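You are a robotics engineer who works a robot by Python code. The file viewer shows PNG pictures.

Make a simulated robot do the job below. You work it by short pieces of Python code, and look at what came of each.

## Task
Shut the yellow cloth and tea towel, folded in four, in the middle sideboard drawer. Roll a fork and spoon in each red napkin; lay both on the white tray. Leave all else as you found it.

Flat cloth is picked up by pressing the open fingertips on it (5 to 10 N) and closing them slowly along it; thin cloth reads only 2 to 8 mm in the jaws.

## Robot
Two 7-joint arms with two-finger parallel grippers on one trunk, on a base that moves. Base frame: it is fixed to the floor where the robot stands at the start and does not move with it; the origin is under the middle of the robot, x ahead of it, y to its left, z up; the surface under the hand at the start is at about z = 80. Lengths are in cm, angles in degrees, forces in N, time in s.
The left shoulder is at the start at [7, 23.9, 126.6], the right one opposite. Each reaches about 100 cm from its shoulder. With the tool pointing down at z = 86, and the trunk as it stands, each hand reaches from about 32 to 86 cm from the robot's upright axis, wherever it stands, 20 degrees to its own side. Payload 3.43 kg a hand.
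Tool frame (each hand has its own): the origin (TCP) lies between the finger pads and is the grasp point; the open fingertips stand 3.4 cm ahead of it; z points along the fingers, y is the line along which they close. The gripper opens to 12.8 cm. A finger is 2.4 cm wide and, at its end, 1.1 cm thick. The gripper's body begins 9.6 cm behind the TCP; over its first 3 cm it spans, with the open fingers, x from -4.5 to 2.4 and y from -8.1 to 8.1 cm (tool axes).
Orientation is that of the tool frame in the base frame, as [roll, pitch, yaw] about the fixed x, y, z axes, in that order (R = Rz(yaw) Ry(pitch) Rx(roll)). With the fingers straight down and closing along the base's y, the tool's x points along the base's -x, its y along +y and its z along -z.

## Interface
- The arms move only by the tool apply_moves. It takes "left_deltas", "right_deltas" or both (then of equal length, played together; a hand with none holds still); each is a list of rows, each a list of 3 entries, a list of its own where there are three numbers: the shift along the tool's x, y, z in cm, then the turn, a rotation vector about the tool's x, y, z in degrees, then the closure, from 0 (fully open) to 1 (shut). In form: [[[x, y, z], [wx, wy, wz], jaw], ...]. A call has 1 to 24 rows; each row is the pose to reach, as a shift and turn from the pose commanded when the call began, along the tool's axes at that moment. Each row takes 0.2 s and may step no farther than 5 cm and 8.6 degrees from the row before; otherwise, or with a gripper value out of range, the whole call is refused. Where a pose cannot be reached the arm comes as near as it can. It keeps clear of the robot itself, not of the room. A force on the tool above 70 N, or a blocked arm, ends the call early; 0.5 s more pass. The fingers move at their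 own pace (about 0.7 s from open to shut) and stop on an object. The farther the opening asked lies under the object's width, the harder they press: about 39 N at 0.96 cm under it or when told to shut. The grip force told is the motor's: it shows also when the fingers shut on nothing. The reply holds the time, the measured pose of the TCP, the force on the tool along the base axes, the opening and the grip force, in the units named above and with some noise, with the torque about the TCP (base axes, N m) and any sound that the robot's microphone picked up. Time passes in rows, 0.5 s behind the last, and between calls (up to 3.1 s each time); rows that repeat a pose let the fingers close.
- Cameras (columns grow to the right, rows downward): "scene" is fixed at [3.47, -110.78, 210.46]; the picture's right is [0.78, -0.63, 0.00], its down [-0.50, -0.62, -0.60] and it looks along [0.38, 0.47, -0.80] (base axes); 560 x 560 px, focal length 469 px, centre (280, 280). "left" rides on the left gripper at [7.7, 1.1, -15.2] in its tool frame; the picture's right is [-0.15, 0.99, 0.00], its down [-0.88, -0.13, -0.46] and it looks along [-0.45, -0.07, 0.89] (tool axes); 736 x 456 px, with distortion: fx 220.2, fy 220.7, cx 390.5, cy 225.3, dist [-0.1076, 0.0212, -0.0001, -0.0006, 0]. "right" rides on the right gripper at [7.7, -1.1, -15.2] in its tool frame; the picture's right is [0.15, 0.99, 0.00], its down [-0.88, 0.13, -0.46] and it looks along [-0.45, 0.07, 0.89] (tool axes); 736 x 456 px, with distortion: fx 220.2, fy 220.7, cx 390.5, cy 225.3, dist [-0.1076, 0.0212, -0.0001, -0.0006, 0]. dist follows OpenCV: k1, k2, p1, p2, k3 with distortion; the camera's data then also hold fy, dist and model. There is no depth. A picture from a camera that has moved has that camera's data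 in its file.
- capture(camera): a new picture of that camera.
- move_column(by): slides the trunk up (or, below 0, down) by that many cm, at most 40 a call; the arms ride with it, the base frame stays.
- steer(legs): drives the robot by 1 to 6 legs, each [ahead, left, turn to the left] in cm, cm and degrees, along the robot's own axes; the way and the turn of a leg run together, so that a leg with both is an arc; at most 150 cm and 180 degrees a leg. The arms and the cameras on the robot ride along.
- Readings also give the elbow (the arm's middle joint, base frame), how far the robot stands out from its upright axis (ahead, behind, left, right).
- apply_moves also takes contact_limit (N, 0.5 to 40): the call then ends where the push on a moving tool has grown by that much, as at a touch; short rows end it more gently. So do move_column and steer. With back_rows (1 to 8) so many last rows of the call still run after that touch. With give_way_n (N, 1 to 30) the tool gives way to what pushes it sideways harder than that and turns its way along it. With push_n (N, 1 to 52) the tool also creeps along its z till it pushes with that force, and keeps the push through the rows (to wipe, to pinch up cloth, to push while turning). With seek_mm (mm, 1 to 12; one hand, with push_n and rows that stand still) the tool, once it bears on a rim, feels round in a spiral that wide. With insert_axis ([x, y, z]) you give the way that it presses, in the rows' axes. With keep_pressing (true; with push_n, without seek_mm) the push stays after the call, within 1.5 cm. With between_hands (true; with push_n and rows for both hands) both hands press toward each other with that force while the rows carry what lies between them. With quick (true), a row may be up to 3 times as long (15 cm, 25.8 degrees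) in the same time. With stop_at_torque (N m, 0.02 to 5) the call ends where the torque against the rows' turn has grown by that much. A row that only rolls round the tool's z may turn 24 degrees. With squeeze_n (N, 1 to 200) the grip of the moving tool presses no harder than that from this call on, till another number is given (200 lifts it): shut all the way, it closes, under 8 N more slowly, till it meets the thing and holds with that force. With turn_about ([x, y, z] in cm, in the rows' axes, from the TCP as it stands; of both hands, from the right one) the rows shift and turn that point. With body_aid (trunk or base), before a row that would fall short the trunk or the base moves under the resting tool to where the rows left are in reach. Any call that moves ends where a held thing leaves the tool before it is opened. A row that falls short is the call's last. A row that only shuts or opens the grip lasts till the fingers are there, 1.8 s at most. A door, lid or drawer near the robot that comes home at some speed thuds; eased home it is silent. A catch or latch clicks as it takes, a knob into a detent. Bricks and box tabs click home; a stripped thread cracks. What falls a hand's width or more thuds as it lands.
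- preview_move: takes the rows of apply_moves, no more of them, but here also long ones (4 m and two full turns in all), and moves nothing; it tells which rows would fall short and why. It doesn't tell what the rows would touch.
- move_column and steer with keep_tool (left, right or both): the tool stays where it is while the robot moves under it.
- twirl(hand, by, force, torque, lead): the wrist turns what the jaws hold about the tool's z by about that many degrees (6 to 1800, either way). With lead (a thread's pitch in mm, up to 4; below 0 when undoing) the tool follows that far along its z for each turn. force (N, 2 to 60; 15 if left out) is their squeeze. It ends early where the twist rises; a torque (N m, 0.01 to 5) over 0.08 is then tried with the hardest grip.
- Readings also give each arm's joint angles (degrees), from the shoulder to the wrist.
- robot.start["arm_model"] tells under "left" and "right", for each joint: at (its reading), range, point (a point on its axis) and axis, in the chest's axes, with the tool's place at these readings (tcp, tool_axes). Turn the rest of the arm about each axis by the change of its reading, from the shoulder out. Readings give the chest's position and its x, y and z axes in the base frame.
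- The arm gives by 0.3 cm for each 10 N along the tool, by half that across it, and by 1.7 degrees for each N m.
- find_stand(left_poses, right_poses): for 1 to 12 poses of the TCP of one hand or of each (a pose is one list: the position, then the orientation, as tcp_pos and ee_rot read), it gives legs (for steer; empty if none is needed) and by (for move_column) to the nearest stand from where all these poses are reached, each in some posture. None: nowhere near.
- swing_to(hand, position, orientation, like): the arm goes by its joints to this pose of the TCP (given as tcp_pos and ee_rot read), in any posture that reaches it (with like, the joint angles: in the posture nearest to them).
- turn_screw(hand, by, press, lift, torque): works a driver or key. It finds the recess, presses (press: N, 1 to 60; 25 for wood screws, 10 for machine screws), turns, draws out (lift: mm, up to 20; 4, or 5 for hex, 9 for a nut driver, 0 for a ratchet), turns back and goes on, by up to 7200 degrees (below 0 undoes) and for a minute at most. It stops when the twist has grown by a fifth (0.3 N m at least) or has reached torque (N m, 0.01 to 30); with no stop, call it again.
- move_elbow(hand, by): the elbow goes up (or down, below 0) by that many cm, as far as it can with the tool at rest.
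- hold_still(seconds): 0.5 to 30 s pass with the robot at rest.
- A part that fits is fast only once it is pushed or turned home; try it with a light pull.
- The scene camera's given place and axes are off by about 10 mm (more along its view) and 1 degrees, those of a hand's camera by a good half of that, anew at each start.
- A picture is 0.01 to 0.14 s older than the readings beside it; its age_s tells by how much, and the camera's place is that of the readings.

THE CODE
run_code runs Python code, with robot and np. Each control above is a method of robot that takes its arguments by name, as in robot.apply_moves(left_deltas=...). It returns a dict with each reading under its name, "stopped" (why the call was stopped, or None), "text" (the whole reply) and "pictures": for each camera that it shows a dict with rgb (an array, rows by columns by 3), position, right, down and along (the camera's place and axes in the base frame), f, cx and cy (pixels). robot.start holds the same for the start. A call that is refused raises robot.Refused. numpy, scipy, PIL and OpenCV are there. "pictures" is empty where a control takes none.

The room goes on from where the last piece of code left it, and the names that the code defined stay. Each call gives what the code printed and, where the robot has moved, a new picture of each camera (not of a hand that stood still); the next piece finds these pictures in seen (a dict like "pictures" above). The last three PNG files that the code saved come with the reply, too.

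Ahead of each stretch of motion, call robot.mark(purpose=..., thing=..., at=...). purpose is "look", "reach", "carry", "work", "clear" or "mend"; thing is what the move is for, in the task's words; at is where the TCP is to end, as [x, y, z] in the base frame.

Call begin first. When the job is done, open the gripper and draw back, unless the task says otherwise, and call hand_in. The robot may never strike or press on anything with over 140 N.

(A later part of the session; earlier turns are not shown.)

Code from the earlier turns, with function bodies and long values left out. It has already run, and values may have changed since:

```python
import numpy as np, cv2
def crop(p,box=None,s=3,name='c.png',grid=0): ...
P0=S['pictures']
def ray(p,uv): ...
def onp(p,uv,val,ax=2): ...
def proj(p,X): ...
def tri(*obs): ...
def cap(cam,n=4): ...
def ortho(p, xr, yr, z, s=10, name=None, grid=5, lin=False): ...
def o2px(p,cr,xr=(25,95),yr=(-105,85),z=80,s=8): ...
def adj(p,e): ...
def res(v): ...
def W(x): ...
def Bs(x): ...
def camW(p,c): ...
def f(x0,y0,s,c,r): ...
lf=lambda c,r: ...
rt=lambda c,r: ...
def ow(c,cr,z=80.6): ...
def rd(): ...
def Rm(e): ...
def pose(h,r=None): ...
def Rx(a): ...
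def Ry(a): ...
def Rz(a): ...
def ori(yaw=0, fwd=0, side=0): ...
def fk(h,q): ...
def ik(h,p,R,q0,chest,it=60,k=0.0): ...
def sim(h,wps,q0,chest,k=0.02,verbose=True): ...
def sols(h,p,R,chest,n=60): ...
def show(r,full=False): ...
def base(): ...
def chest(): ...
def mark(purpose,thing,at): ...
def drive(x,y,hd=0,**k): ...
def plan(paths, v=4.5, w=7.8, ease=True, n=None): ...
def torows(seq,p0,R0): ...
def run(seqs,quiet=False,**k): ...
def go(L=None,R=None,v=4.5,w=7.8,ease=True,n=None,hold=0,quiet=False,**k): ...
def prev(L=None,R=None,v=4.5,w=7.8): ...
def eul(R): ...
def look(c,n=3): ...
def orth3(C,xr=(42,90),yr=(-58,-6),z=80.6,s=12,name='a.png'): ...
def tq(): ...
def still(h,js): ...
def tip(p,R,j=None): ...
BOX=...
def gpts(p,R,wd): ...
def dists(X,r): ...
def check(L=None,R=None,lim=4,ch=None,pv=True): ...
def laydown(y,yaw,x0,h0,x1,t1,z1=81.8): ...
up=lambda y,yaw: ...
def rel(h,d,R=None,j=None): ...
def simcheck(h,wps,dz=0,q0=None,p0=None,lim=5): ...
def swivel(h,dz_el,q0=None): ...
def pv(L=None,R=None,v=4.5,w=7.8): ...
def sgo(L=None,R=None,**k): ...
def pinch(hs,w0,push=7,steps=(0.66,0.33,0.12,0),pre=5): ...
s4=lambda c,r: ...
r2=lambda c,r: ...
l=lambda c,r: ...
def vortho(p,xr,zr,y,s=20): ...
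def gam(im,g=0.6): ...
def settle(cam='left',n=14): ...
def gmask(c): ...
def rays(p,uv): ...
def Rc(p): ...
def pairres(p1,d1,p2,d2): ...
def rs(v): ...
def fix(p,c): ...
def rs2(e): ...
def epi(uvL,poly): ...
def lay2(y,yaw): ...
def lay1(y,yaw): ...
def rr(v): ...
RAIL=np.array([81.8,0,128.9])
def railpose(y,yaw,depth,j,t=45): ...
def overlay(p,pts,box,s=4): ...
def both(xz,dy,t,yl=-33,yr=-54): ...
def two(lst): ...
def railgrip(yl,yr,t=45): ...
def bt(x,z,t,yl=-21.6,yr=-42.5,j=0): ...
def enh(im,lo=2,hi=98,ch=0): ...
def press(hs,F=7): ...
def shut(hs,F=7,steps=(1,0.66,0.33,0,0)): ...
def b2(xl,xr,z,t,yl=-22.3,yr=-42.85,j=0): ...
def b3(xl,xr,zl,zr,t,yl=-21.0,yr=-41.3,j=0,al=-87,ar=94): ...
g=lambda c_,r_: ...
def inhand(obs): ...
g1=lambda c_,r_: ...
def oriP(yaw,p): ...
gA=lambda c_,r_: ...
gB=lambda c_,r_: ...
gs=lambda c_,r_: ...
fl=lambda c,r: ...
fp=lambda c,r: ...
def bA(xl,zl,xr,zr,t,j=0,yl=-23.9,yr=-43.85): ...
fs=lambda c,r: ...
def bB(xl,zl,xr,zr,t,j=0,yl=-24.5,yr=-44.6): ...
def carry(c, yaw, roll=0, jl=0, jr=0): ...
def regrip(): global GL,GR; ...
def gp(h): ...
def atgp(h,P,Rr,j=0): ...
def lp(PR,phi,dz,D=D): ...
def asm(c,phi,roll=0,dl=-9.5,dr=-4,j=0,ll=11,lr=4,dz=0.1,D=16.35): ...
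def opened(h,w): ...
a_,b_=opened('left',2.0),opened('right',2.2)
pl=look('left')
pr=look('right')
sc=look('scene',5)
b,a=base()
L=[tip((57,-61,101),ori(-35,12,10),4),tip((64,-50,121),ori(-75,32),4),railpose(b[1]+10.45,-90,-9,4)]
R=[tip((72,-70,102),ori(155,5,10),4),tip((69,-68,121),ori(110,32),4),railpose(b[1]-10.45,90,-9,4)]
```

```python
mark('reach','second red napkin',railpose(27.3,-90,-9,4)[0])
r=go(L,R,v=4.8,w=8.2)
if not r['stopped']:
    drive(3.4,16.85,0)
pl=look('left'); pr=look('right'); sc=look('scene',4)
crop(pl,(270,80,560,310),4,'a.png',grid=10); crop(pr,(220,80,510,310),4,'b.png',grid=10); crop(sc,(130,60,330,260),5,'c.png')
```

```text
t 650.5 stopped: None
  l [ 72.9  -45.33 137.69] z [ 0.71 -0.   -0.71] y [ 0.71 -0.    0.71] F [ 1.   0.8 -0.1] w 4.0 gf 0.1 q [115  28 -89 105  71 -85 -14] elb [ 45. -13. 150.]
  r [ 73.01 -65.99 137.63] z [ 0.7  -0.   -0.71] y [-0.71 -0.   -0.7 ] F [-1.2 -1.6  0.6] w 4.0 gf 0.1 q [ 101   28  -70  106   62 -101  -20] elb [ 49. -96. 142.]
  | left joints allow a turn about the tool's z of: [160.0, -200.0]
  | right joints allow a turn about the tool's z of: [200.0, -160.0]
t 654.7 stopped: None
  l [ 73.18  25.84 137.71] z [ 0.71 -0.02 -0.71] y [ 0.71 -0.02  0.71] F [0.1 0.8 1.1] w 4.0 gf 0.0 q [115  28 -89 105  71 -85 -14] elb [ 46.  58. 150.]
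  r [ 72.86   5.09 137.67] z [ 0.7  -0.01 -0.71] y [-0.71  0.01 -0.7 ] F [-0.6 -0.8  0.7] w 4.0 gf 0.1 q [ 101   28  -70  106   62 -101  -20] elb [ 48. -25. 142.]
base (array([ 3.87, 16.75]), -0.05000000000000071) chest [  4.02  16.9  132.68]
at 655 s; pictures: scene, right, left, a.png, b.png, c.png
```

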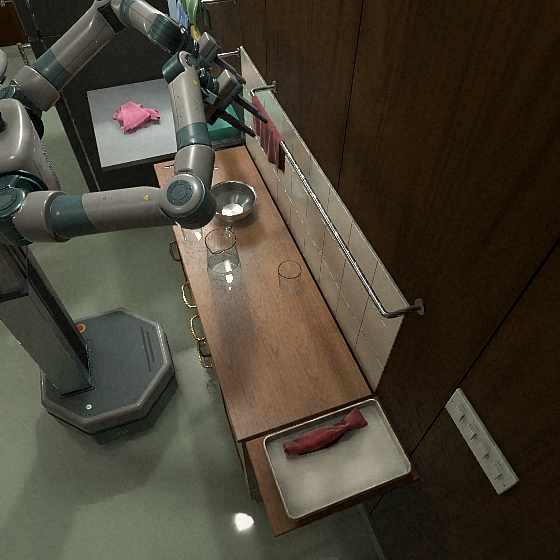

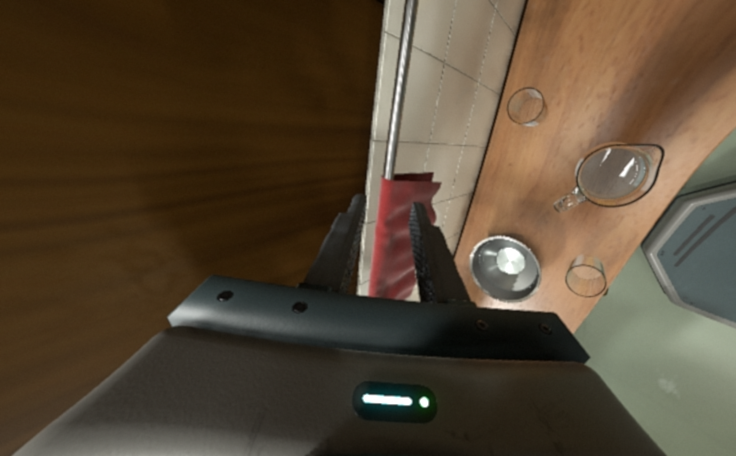

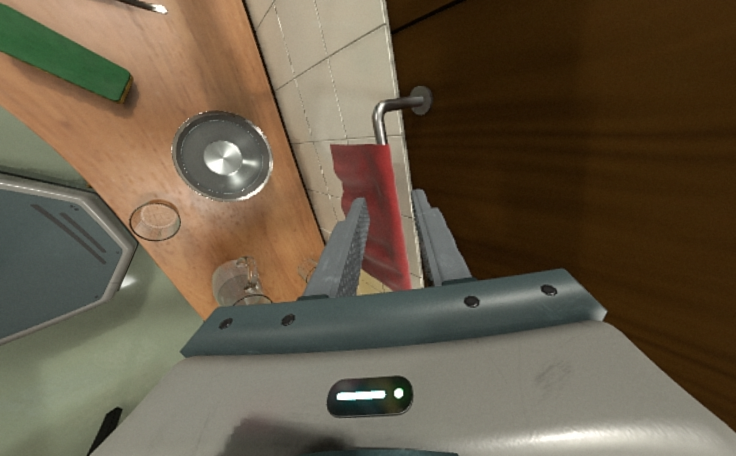

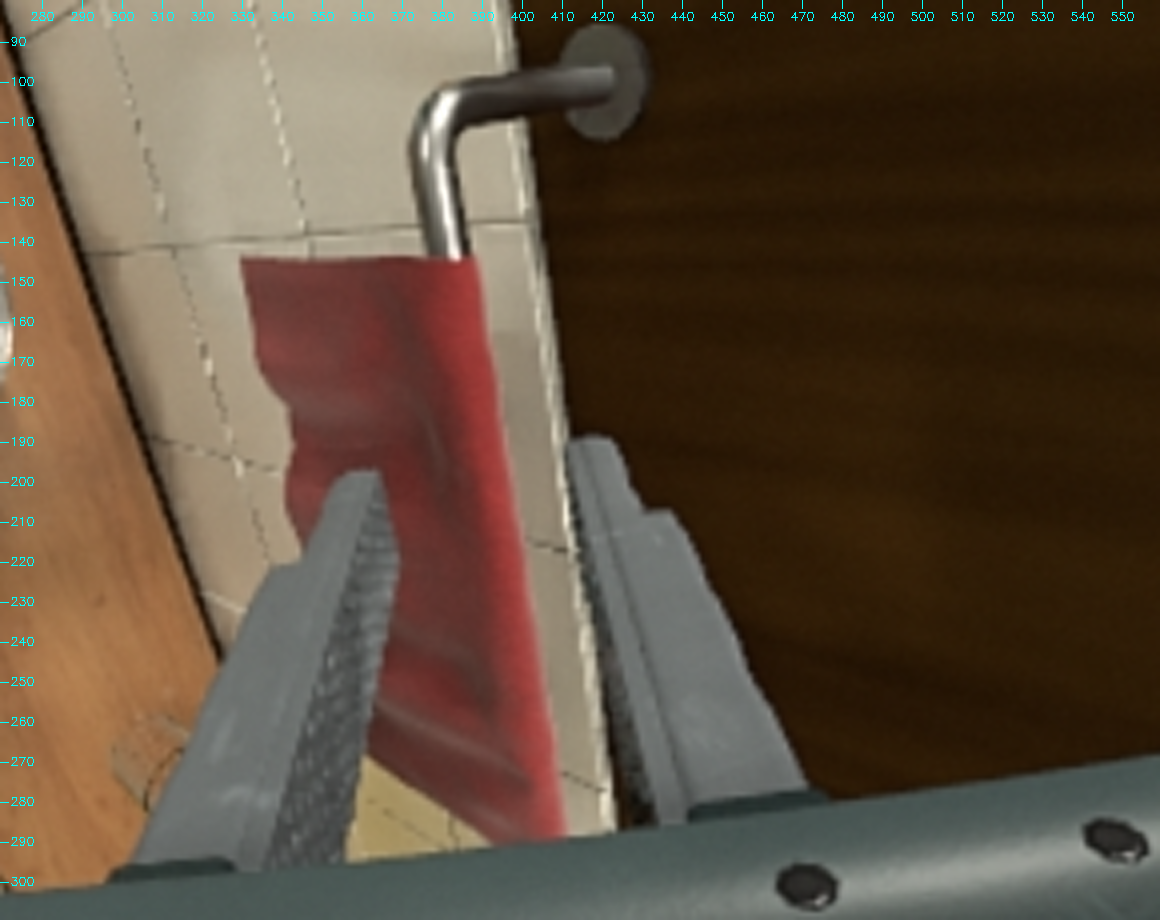

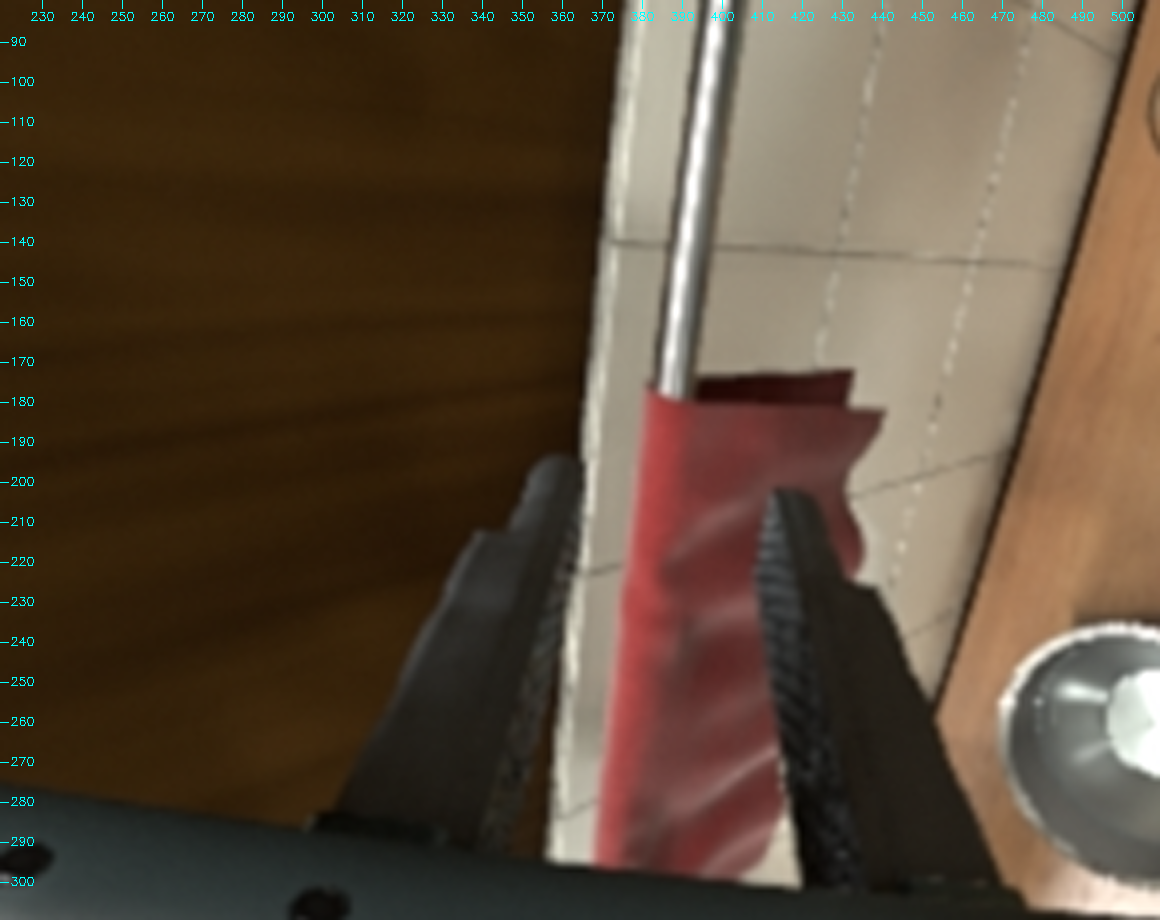

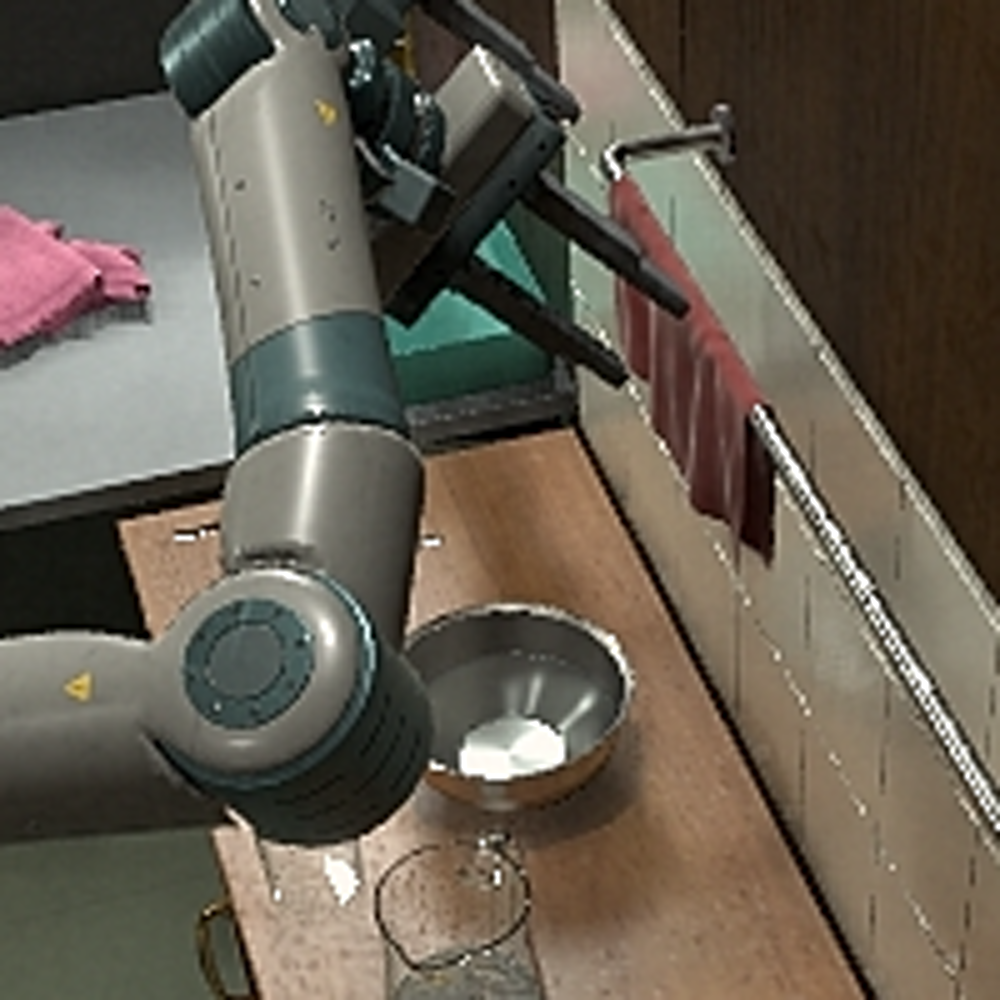

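```python
print('left edge',tri((pl,(382,144)),(sc,f(130,60,5,620,178))))
print('right edge',tri((pr,(388,179)),(sc,f(130,60,5,757,407))))
print('front corner R',tri((pr,(441,182)),(sc,f(130,60,5,737,535))),'back corner R',tri((pr,(433,172)),(sc,f(130,60,5,770,560))))
pts=np.array([RAIL+[0,y,0] for y in (-10,-5,0,3.9,29.8,32,34)])
print(proj(pr,pts[:4]).round(1),proj(pl,pts[4:]).round(1))
# lateral offset of the rail from the tool plane, assuming the known depth
for p,uvs in ((pl,[(381,143),(378,125)]),(pr,[(388.5,176),(393,130),(398,90)])):
    for uv in uvs:
        o,d=ray(p,uv); n=np.array([1,0,-1])/2**.5; X=o+d*((RAIL-o)@n)/(d@n); print(uv,X.round(2),'lateral',round((X-RAIL)@(np.array([1,0,1])/2**.5),2))
```

```text
left edge (array([ 81.32,  29.95, 129.68]), [0.18, 0.18])
right edge (array([ 81.33,   4.18, 129.55]), [0.19, 0.19])
front corner R (array([ 80.07,   5.05, 119.83]), [0.62, 0.62]) back corner R (array([ 82.29,   4.21, 118.33]), [0.19, 0.19])
[[404.8  48.2]
 [398.1  98.6]
 [392.1 143.9]
 [387.9 175.7]] [[382.2 144. ]
 [378.7 124.7]
 [375.4 106.2]]
(381, 143) [ 81.72  29.94 128.82] lateral -0.11
(378, 125) [ 81.74  31.98 128.84] lateral -0.09
(388.5, 176) [ 81.74   3.93 128.84] lateral -0.08
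(393, 130) [ 81.87  -1.58 128.97] lateral 0.1
(398, 90) [ 81.89  -5.87 128.99] lateral 0.13
at 655 s; pictures: none, as the robot has not moved
```

```python
yl,yr=27.45,6.6
mark('reach','second red napkin',railpose(yl,-90,-1.6,0)[0])
go([railpose(yl,-90,-5,4)],[railpose(yr,90,-5,4)],v=3,quiet=True)
railgrip(yl,yr)
pl=look('left'); pr=look('right'); sc=look('scene',4)
crop(pl,(270,80,560,310),3,'a.png',grid=10); crop(pr,(220,80,510,310),3,'b.png',grid=10); crop(sc,(180,60,330,210),5,'c.png')
```

```text
t 660.3 stopped: None
  l [ 79.99  27.46 130.65] z [ 0.71  0.   -0.71] y [0.71 0.   0.71] F [-1.4  0.8  0.4] w 1.6 gf 10.3 q [108  28 -92  97  63 -79 -17] elb [ 48.  58. 144.]
  r [ 80.07   6.63 130.75] z [ 0.71  0.   -0.71] y [-0.71  0.   -0.71] F [-0.5 -1.7  2.2] w 1.63 gf 4.6 q [ 95  26 -73  97  54 -91 -25] elb [ 50. -23. 137.]
  | left joints allow a turn about the tool's z of: [160.0, -230.0]
  | right joints allow a turn about the tool's z of: [230.0, -160.0]
t 663.8 stopped: None
  l [ 78.28  27.41 132.52] z [ 0.71 -0.   -0.71] y [0.71 0.   0.71] F [1.8 0.9 0. ] w 0.22 gf 8.4 q [110  28 -92 100  65 -80 -16] elb [ 47.  58. 146.]
  r [ 78.27   6.54 132.41] z [ 0.71  0.   -0.71] y [-0.71 -0.   -0.71] F [-0.9 -0.5  1.5] w 0.22 gf 6.9 q [ 96  26 -72  99  56 -93 -24] elb [ 50. -23. 138.]
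  | left joints allow a turn about the tool's z of: [160.0, -220.0]
  | right joints allow a turn about the tool's z of: [220.0, -160.0]
t 665.1 stopped: None
  l [ 78.26  27.41 132.49] z [ 0.71  0.   -0.71] y [0.71 0.   0.71] F [1.4 0.8 0.5] w 0.19 gf 39.2 q [110  28 -92 100  65 -80 -16] elb [ 47.  58. 146.]
  r [ 78.29   6.54 132.44] z [ 0.71  0.   -0.71] y [-0.71  0.   -0.71] F [-1.2 -0.9  1.1] w 0.19 gf 39.4 q [ 96  26 -72  99  56 -93 -24] elb [ 50. -23. 138.]
  | left joints allow a turn about the tool's z of: [160.0, -220.0]
  | right joints allow a turn about the tool's z of: [220.0, -160.0]
at 665 s; pictures: scene, right, left, a.png, b.png, c.png
```

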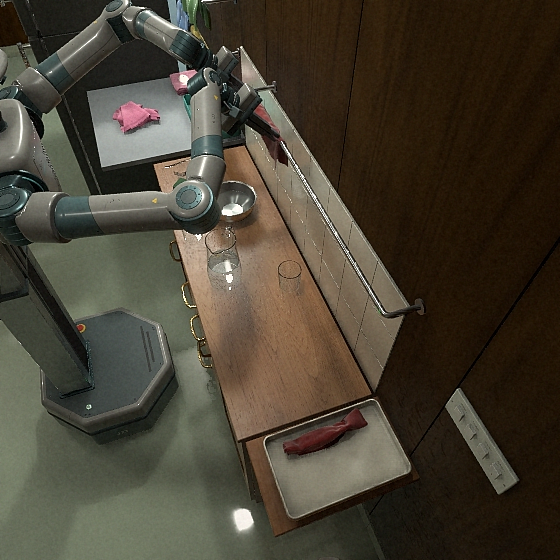

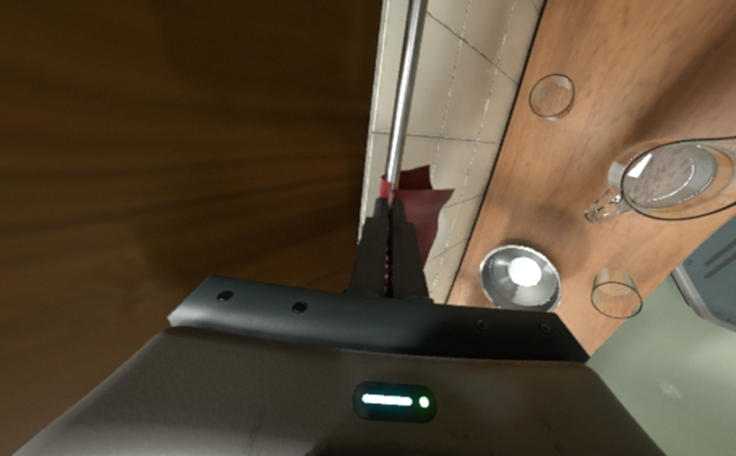

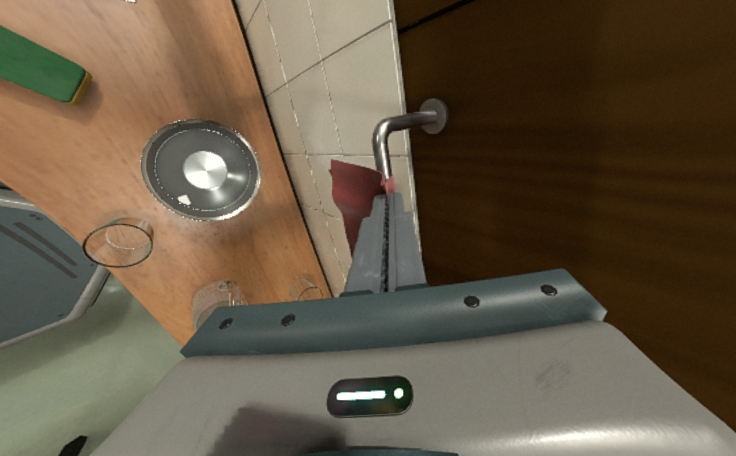

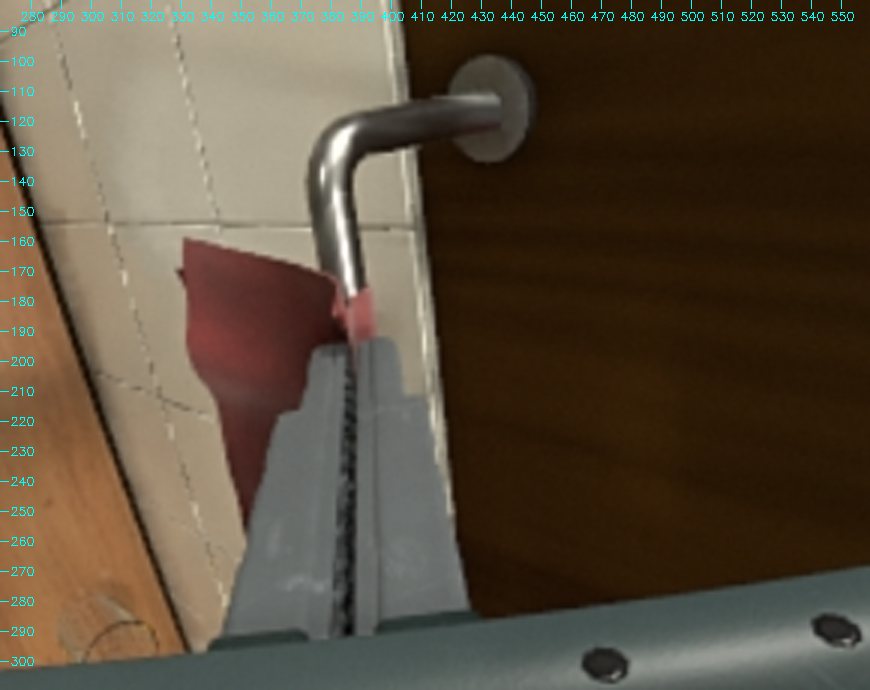

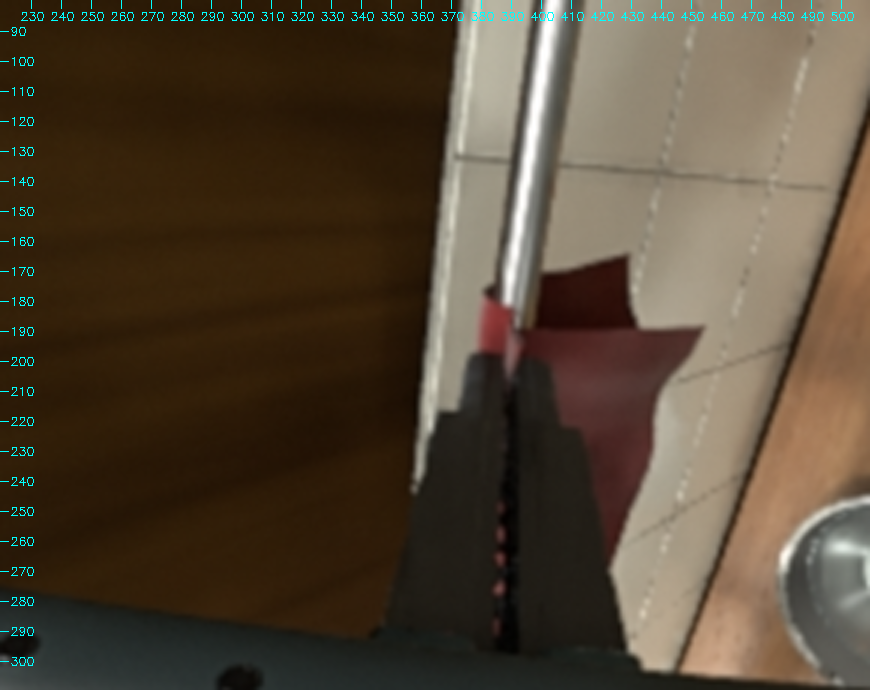

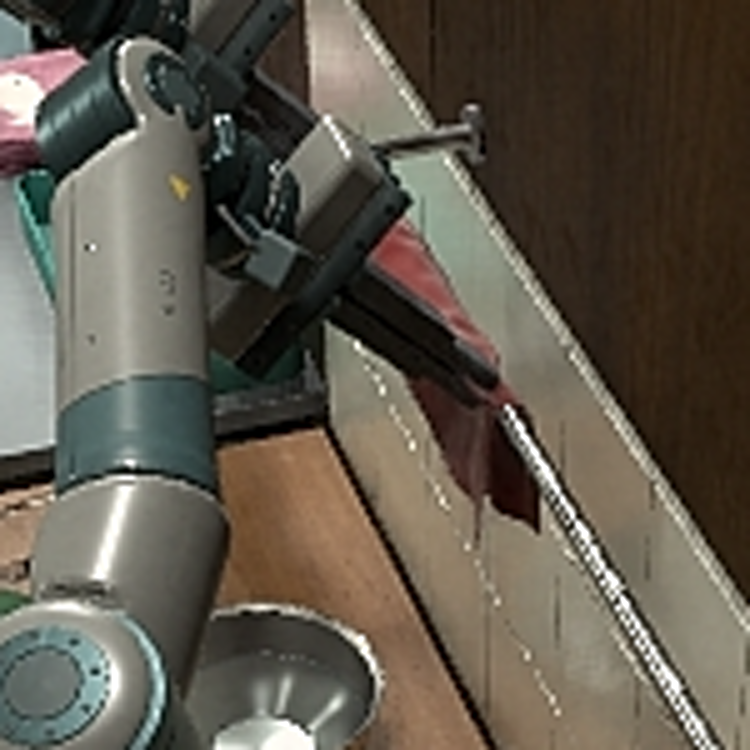

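```python
L,R=two([bt(x,z,t,yl,yr) for x,z,t in [(77.5,135,45),(71,138.5,43),(66,133,38)]])
check(L,R,pv=False)
mark('carry','second red napkin',(63,-21.6,84.3))
r=go(L,R,v=3)
sc=look('scene',2); pr=look('right')
crop(sc,(140,20,340,220),4,'c.png'); crop(pr,(220,80,510,310),3,'b.png',grid=10)
```

```text
left ikerr 0.0 q [117.  32. -87. 117.  80. -92.  -5.] elb [ 45.  61. 150.] {'rail': (1.7, '1/12'), 'nap1': (0.3, '1/12')}
right ikerr 0.0 q [ 101.   28.  -66.  117.   72. -109.  -10.] elb [ 49. -25. 141.] {'rail': (1.6, '1/12'), 'nap1': (0.3, '1/12')}
t 667.6 stopped: None
  l [ 63.88  27.52 135.66] z [ 0.62  0.   -0.79] y [ 0.79 -0.    0.62] F [1.5 0.3 0.6] w 0.19 gf 38.8 q [118  32 -88 118  80 -92  -5] elb [ 44.  61. 150.]
  r [ 63.79   6.61 135.68] z [ 0.62  0.   -0.79] y [-0.79  0.   -0.62] F [-0.5 -1.1  0.9] w 0.19 gf 38.8 q [110  31 -78 117  77 -99  -6] elb [ 46. -26. 147.]
  | left joints allow a turn about the tool's z of: [160.0, -180.0]
  | right joints allow a turn about the tool's z of: [180.0, -160.0]
at 669 s; pictures: scene, right, left, c.png, b.png
```

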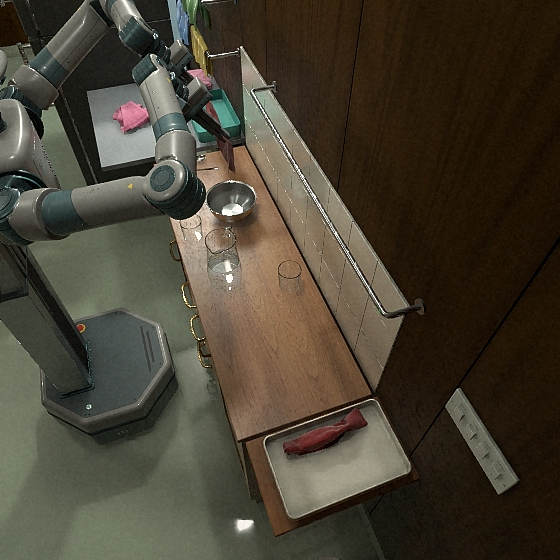

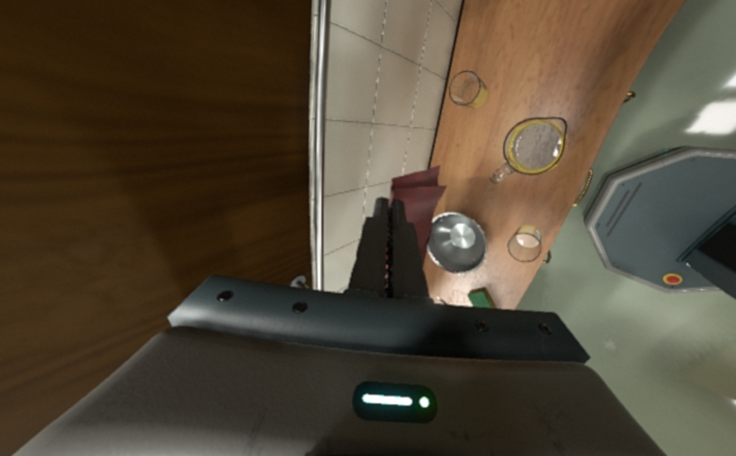

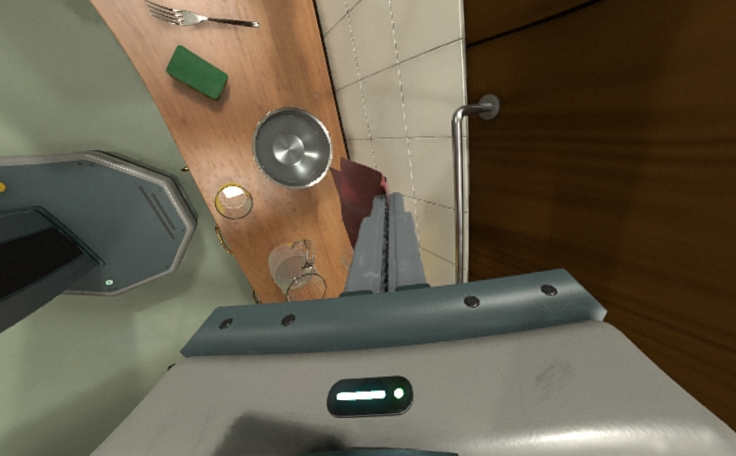

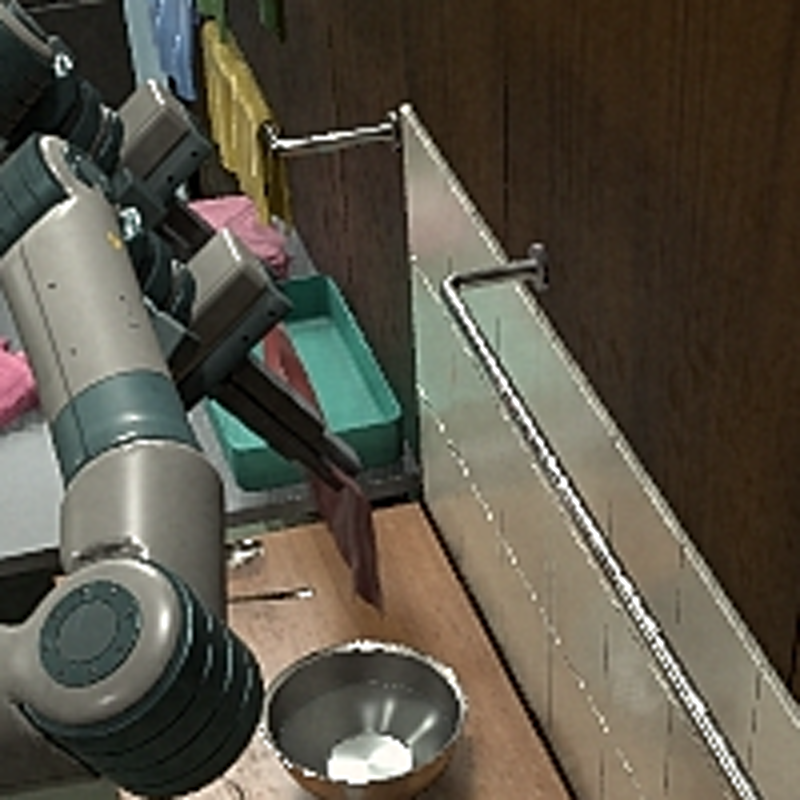

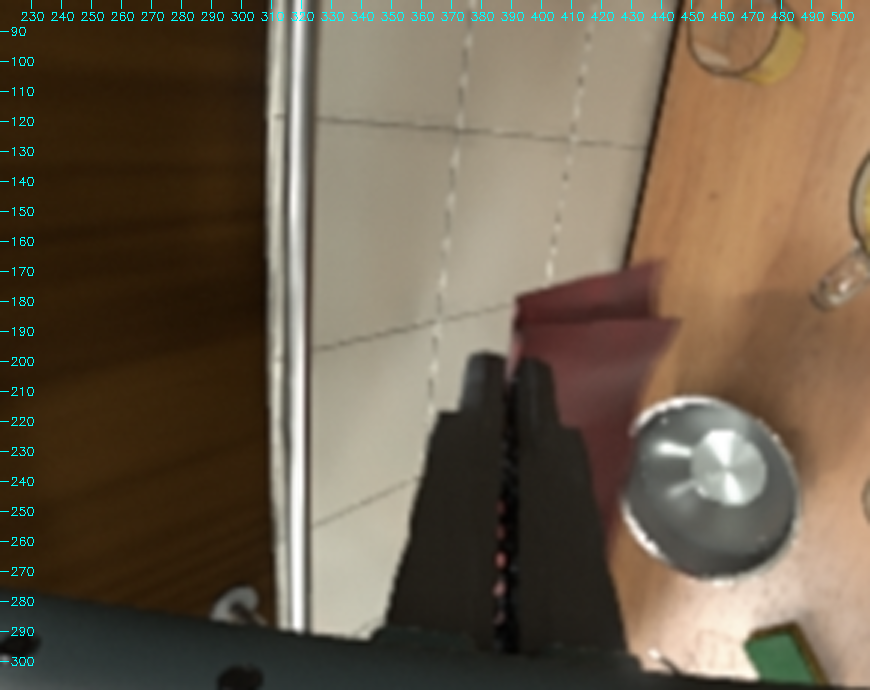

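```python
drive(3.4,-32.5,0)
yl,yr=-22.4,-43.3
L,R=two([bt(x,z,t,yl,yr) for x,z,t in [(69,116,32),(76.5,101,25),(78,96,24),(76.5,93,24),(72.5,90,26),(68,85.5,28),(64,81.3,30)]])
check(L,R,lim=6)
crop(P0['scene'],(130,0,430,330),3,'a.png')
```

```text
t 672.9 stopped: None
  l [ 63.38 -21.46 135.65] z [ 0.62  0.   -0.79] y [ 0.79 -0.    0.62] F [0.7 0.8 0.3] w 0.19 gf 39.1 q [118  32 -87 117  80 -92  -5] elb [ 44.  12. 150.]
  r [ 63.29 -42.39 135.61] z [ 0.62  0.   -0.79] y [-0.79  0.   -0.62] F [-0.7 -0.9  0.6] w 0.19 gf 39.0 q [110  31 -78 117  77 -99  -6] elb [ 46. -75. 146.]
base (array([  2.84, -31.86]), -0.05000000000000071) chest [  3.44 -31.97 132.6 ]
left ikerr 0.0 q [  71.   27. -111.  107.   31.  -71.   10.] elb [ 47.   8. 118.] {'jug': (4.7, '29/32'), 'top': (0.8, '32/32')}
right ikerr 0.0 q [  64.   30. -102.  108.   29.  -74.    3.] elb [ 44. -75. 115.] {'top': (0.8, '32/32')}
15 rows: every row is in reach
at 673 s; pictures: scene, right, left, a.png
```

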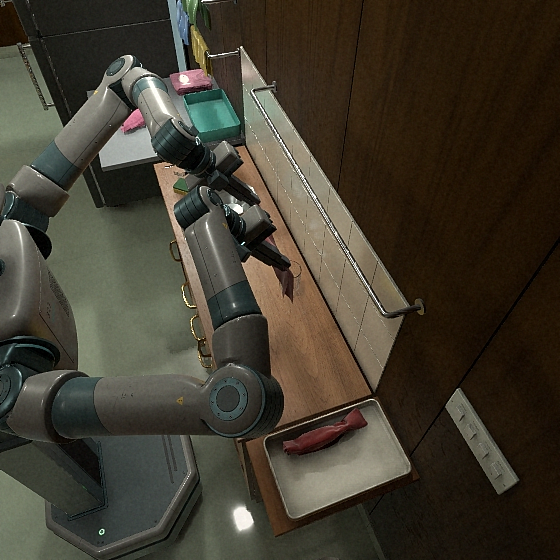

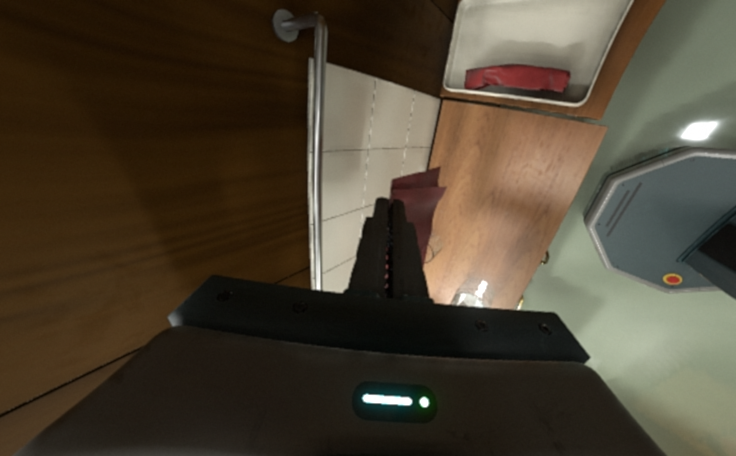

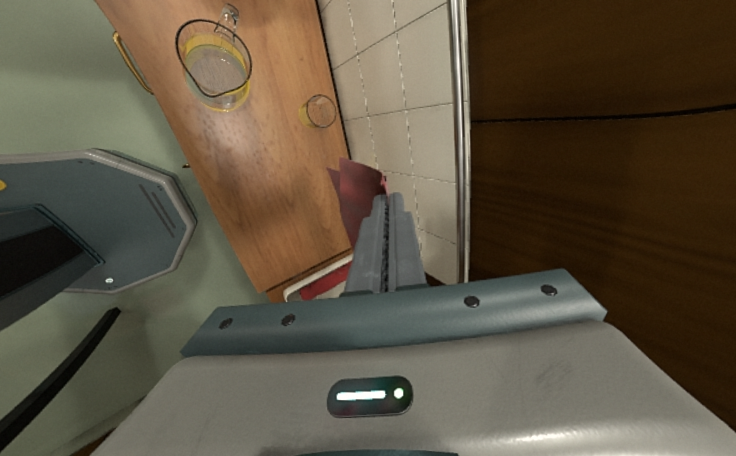

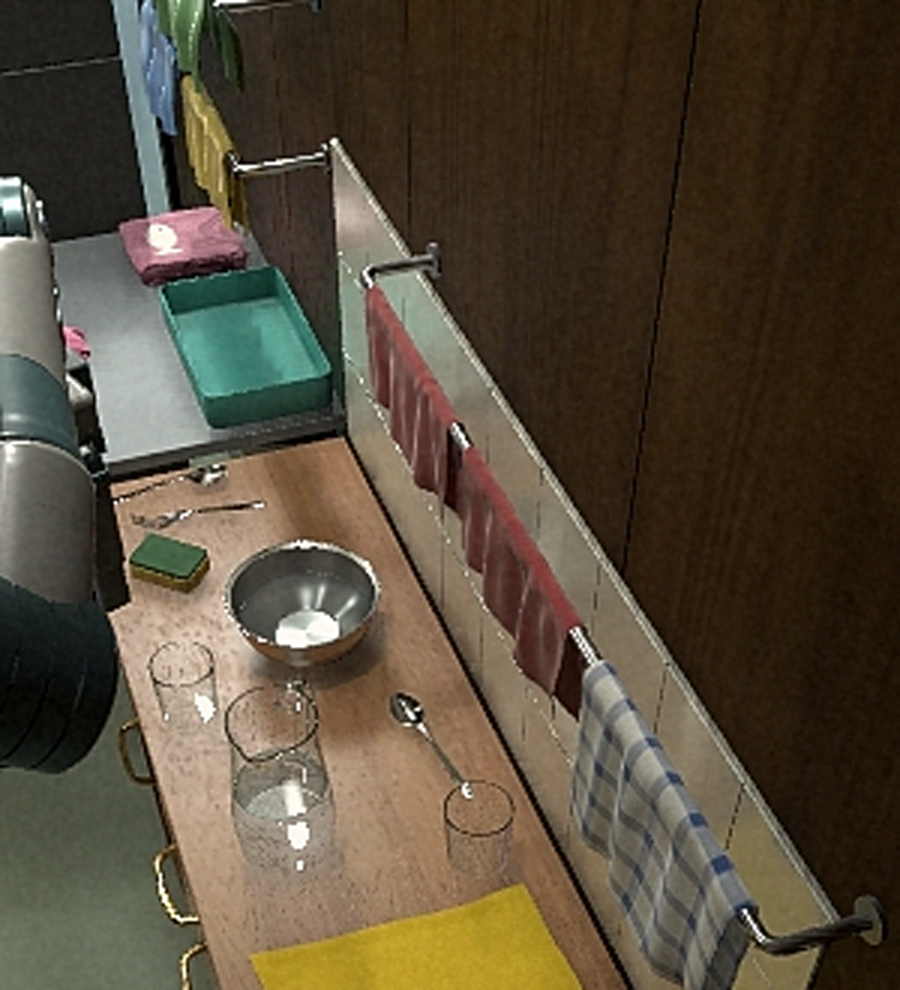

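```python
r=go(L[:3],R[:3],v=4.2)
settle('right')
pl=look('left'); pr=look('right'); sc=look('scene',3)
crop(pl,(270,80,520,310),3,'a.png',grid=10); crop(pr,(270,80,520,310),3,'b.png',grid=10)
check(L[3:],R[3:],lim=6,pv=False)
```

```text
t 675.7 stopped: None
  l [ 76.59 -22.31  99.08] z [ 0.41 -0.   -0.91] y [0.91 0.   0.41] F [0.8 0.1 0.5] w 0.19 gf 39.1 q [  86   24 -102   89   62  -68  -16] elb [ 50.   6. 129.]
  r [ 76.62 -43.15  99.11] z [ 0.41 -0.   -0.91] y [-0.91 -0.   -0.41] F [-0.4 -0.4  0.5] w 0.19 gf 38.9 q [ 81  26 -93  90  58 -73 -20] elb [ 49. -72. 126.]
  | left joints allow a turn about the tool's z of: [160.0, -250.0]
  | right joints allow a turn about the tool's z of: [260.0, -160.0]
settle 3 0 None
left ikerr 0.0 q [  70.   27. -111.  107.   31.  -72.   10.] elb [ 47.   8. 118.] {'jug': (4.7, '9/12'), 'top': (0.8, '12/12')}
right ikerr 0.0 q [  64.   31. -102.  108.   29.  -74.    3.] elb [ 44. -75. 115.] {'top': (0.8, '12/12')}
at 676 s; pictures: scene, right, left, a.png, b.png
```

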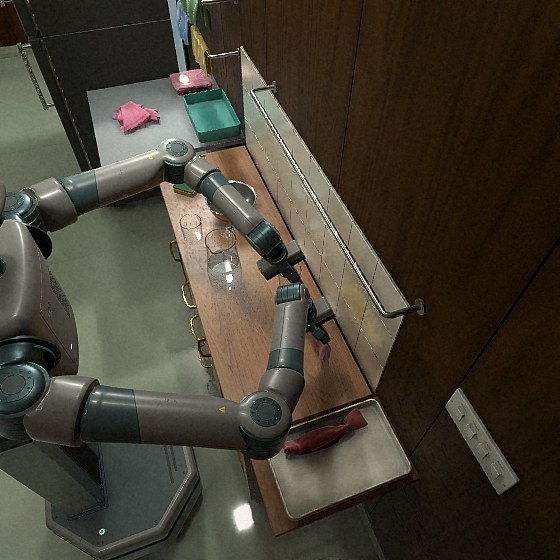

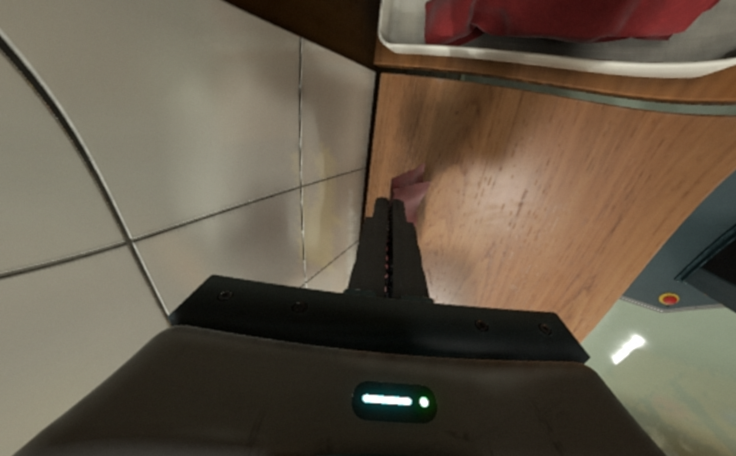

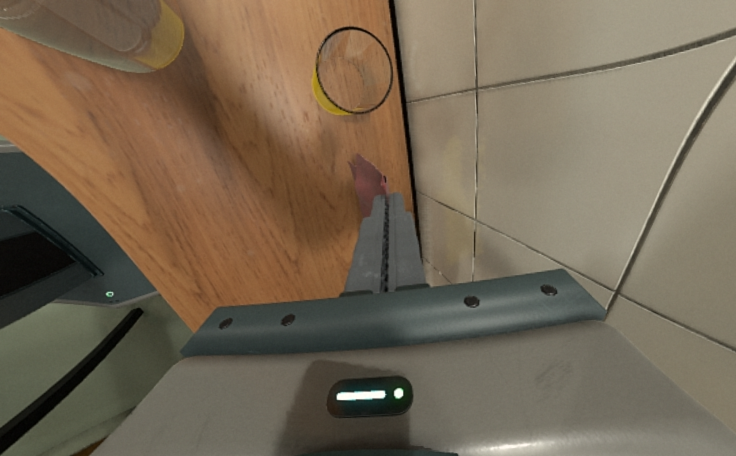

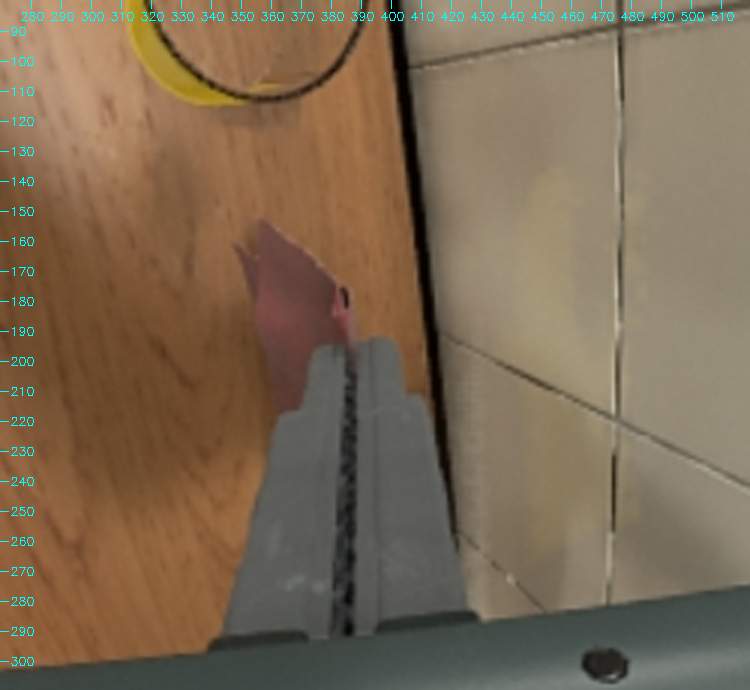

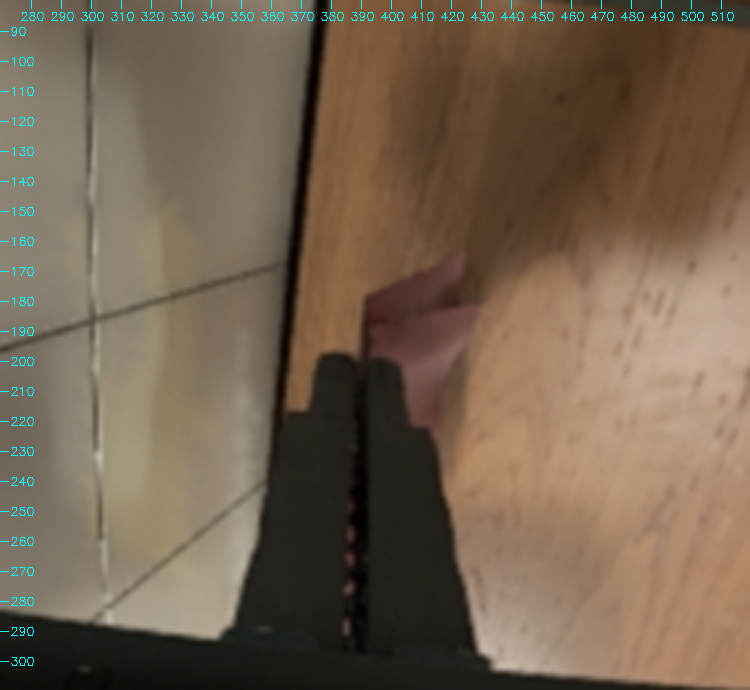

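```python
r=go(L[3:],R[3:],v=2.2)
settle('right')
pl=look('left'); pr=look('right'); sc=look('scene',3)
crop(pl,(340,100,560,310),4,'a.png',grid=10); crop(pr,(220,100,440,310),4,'b.png',grid=10); orth3({'l':pl,'r':pr,'s':sc},(56,86),(-52,-14),80.5,15,'c.png')
```

```text
t 679.2 stopped: None
  l [ 62.31 -22.39  84.29] z [ 0.5   0.   -0.87] y [ 0.87 -0.01  0.5 ] F [0.9 0.2 1. ] w 0.19 gf 38.8 q [  70   27 -110  108   31  -72   10] elb [ 47.   9. 118.]
  r [ 62.33 -43.32  84.29] z [ 0.5   0.   -0.87] y [-0.87  0.   -0.5 ] F [ 0.4 -0.8  0.7] w 0.19 gf 38.7 q [  64   31 -101  109   29  -74    2] elb [ 44. -75. 115.]
  | left joints allow a turn about the tool's z of: [210.0, -250.0]
  | right joints allow a turn about the tool's z of: [250.0, -210.0]
settle 1 0 None
at 679 s; pictures: scene, right, left, a.png, b.png, c.png
```

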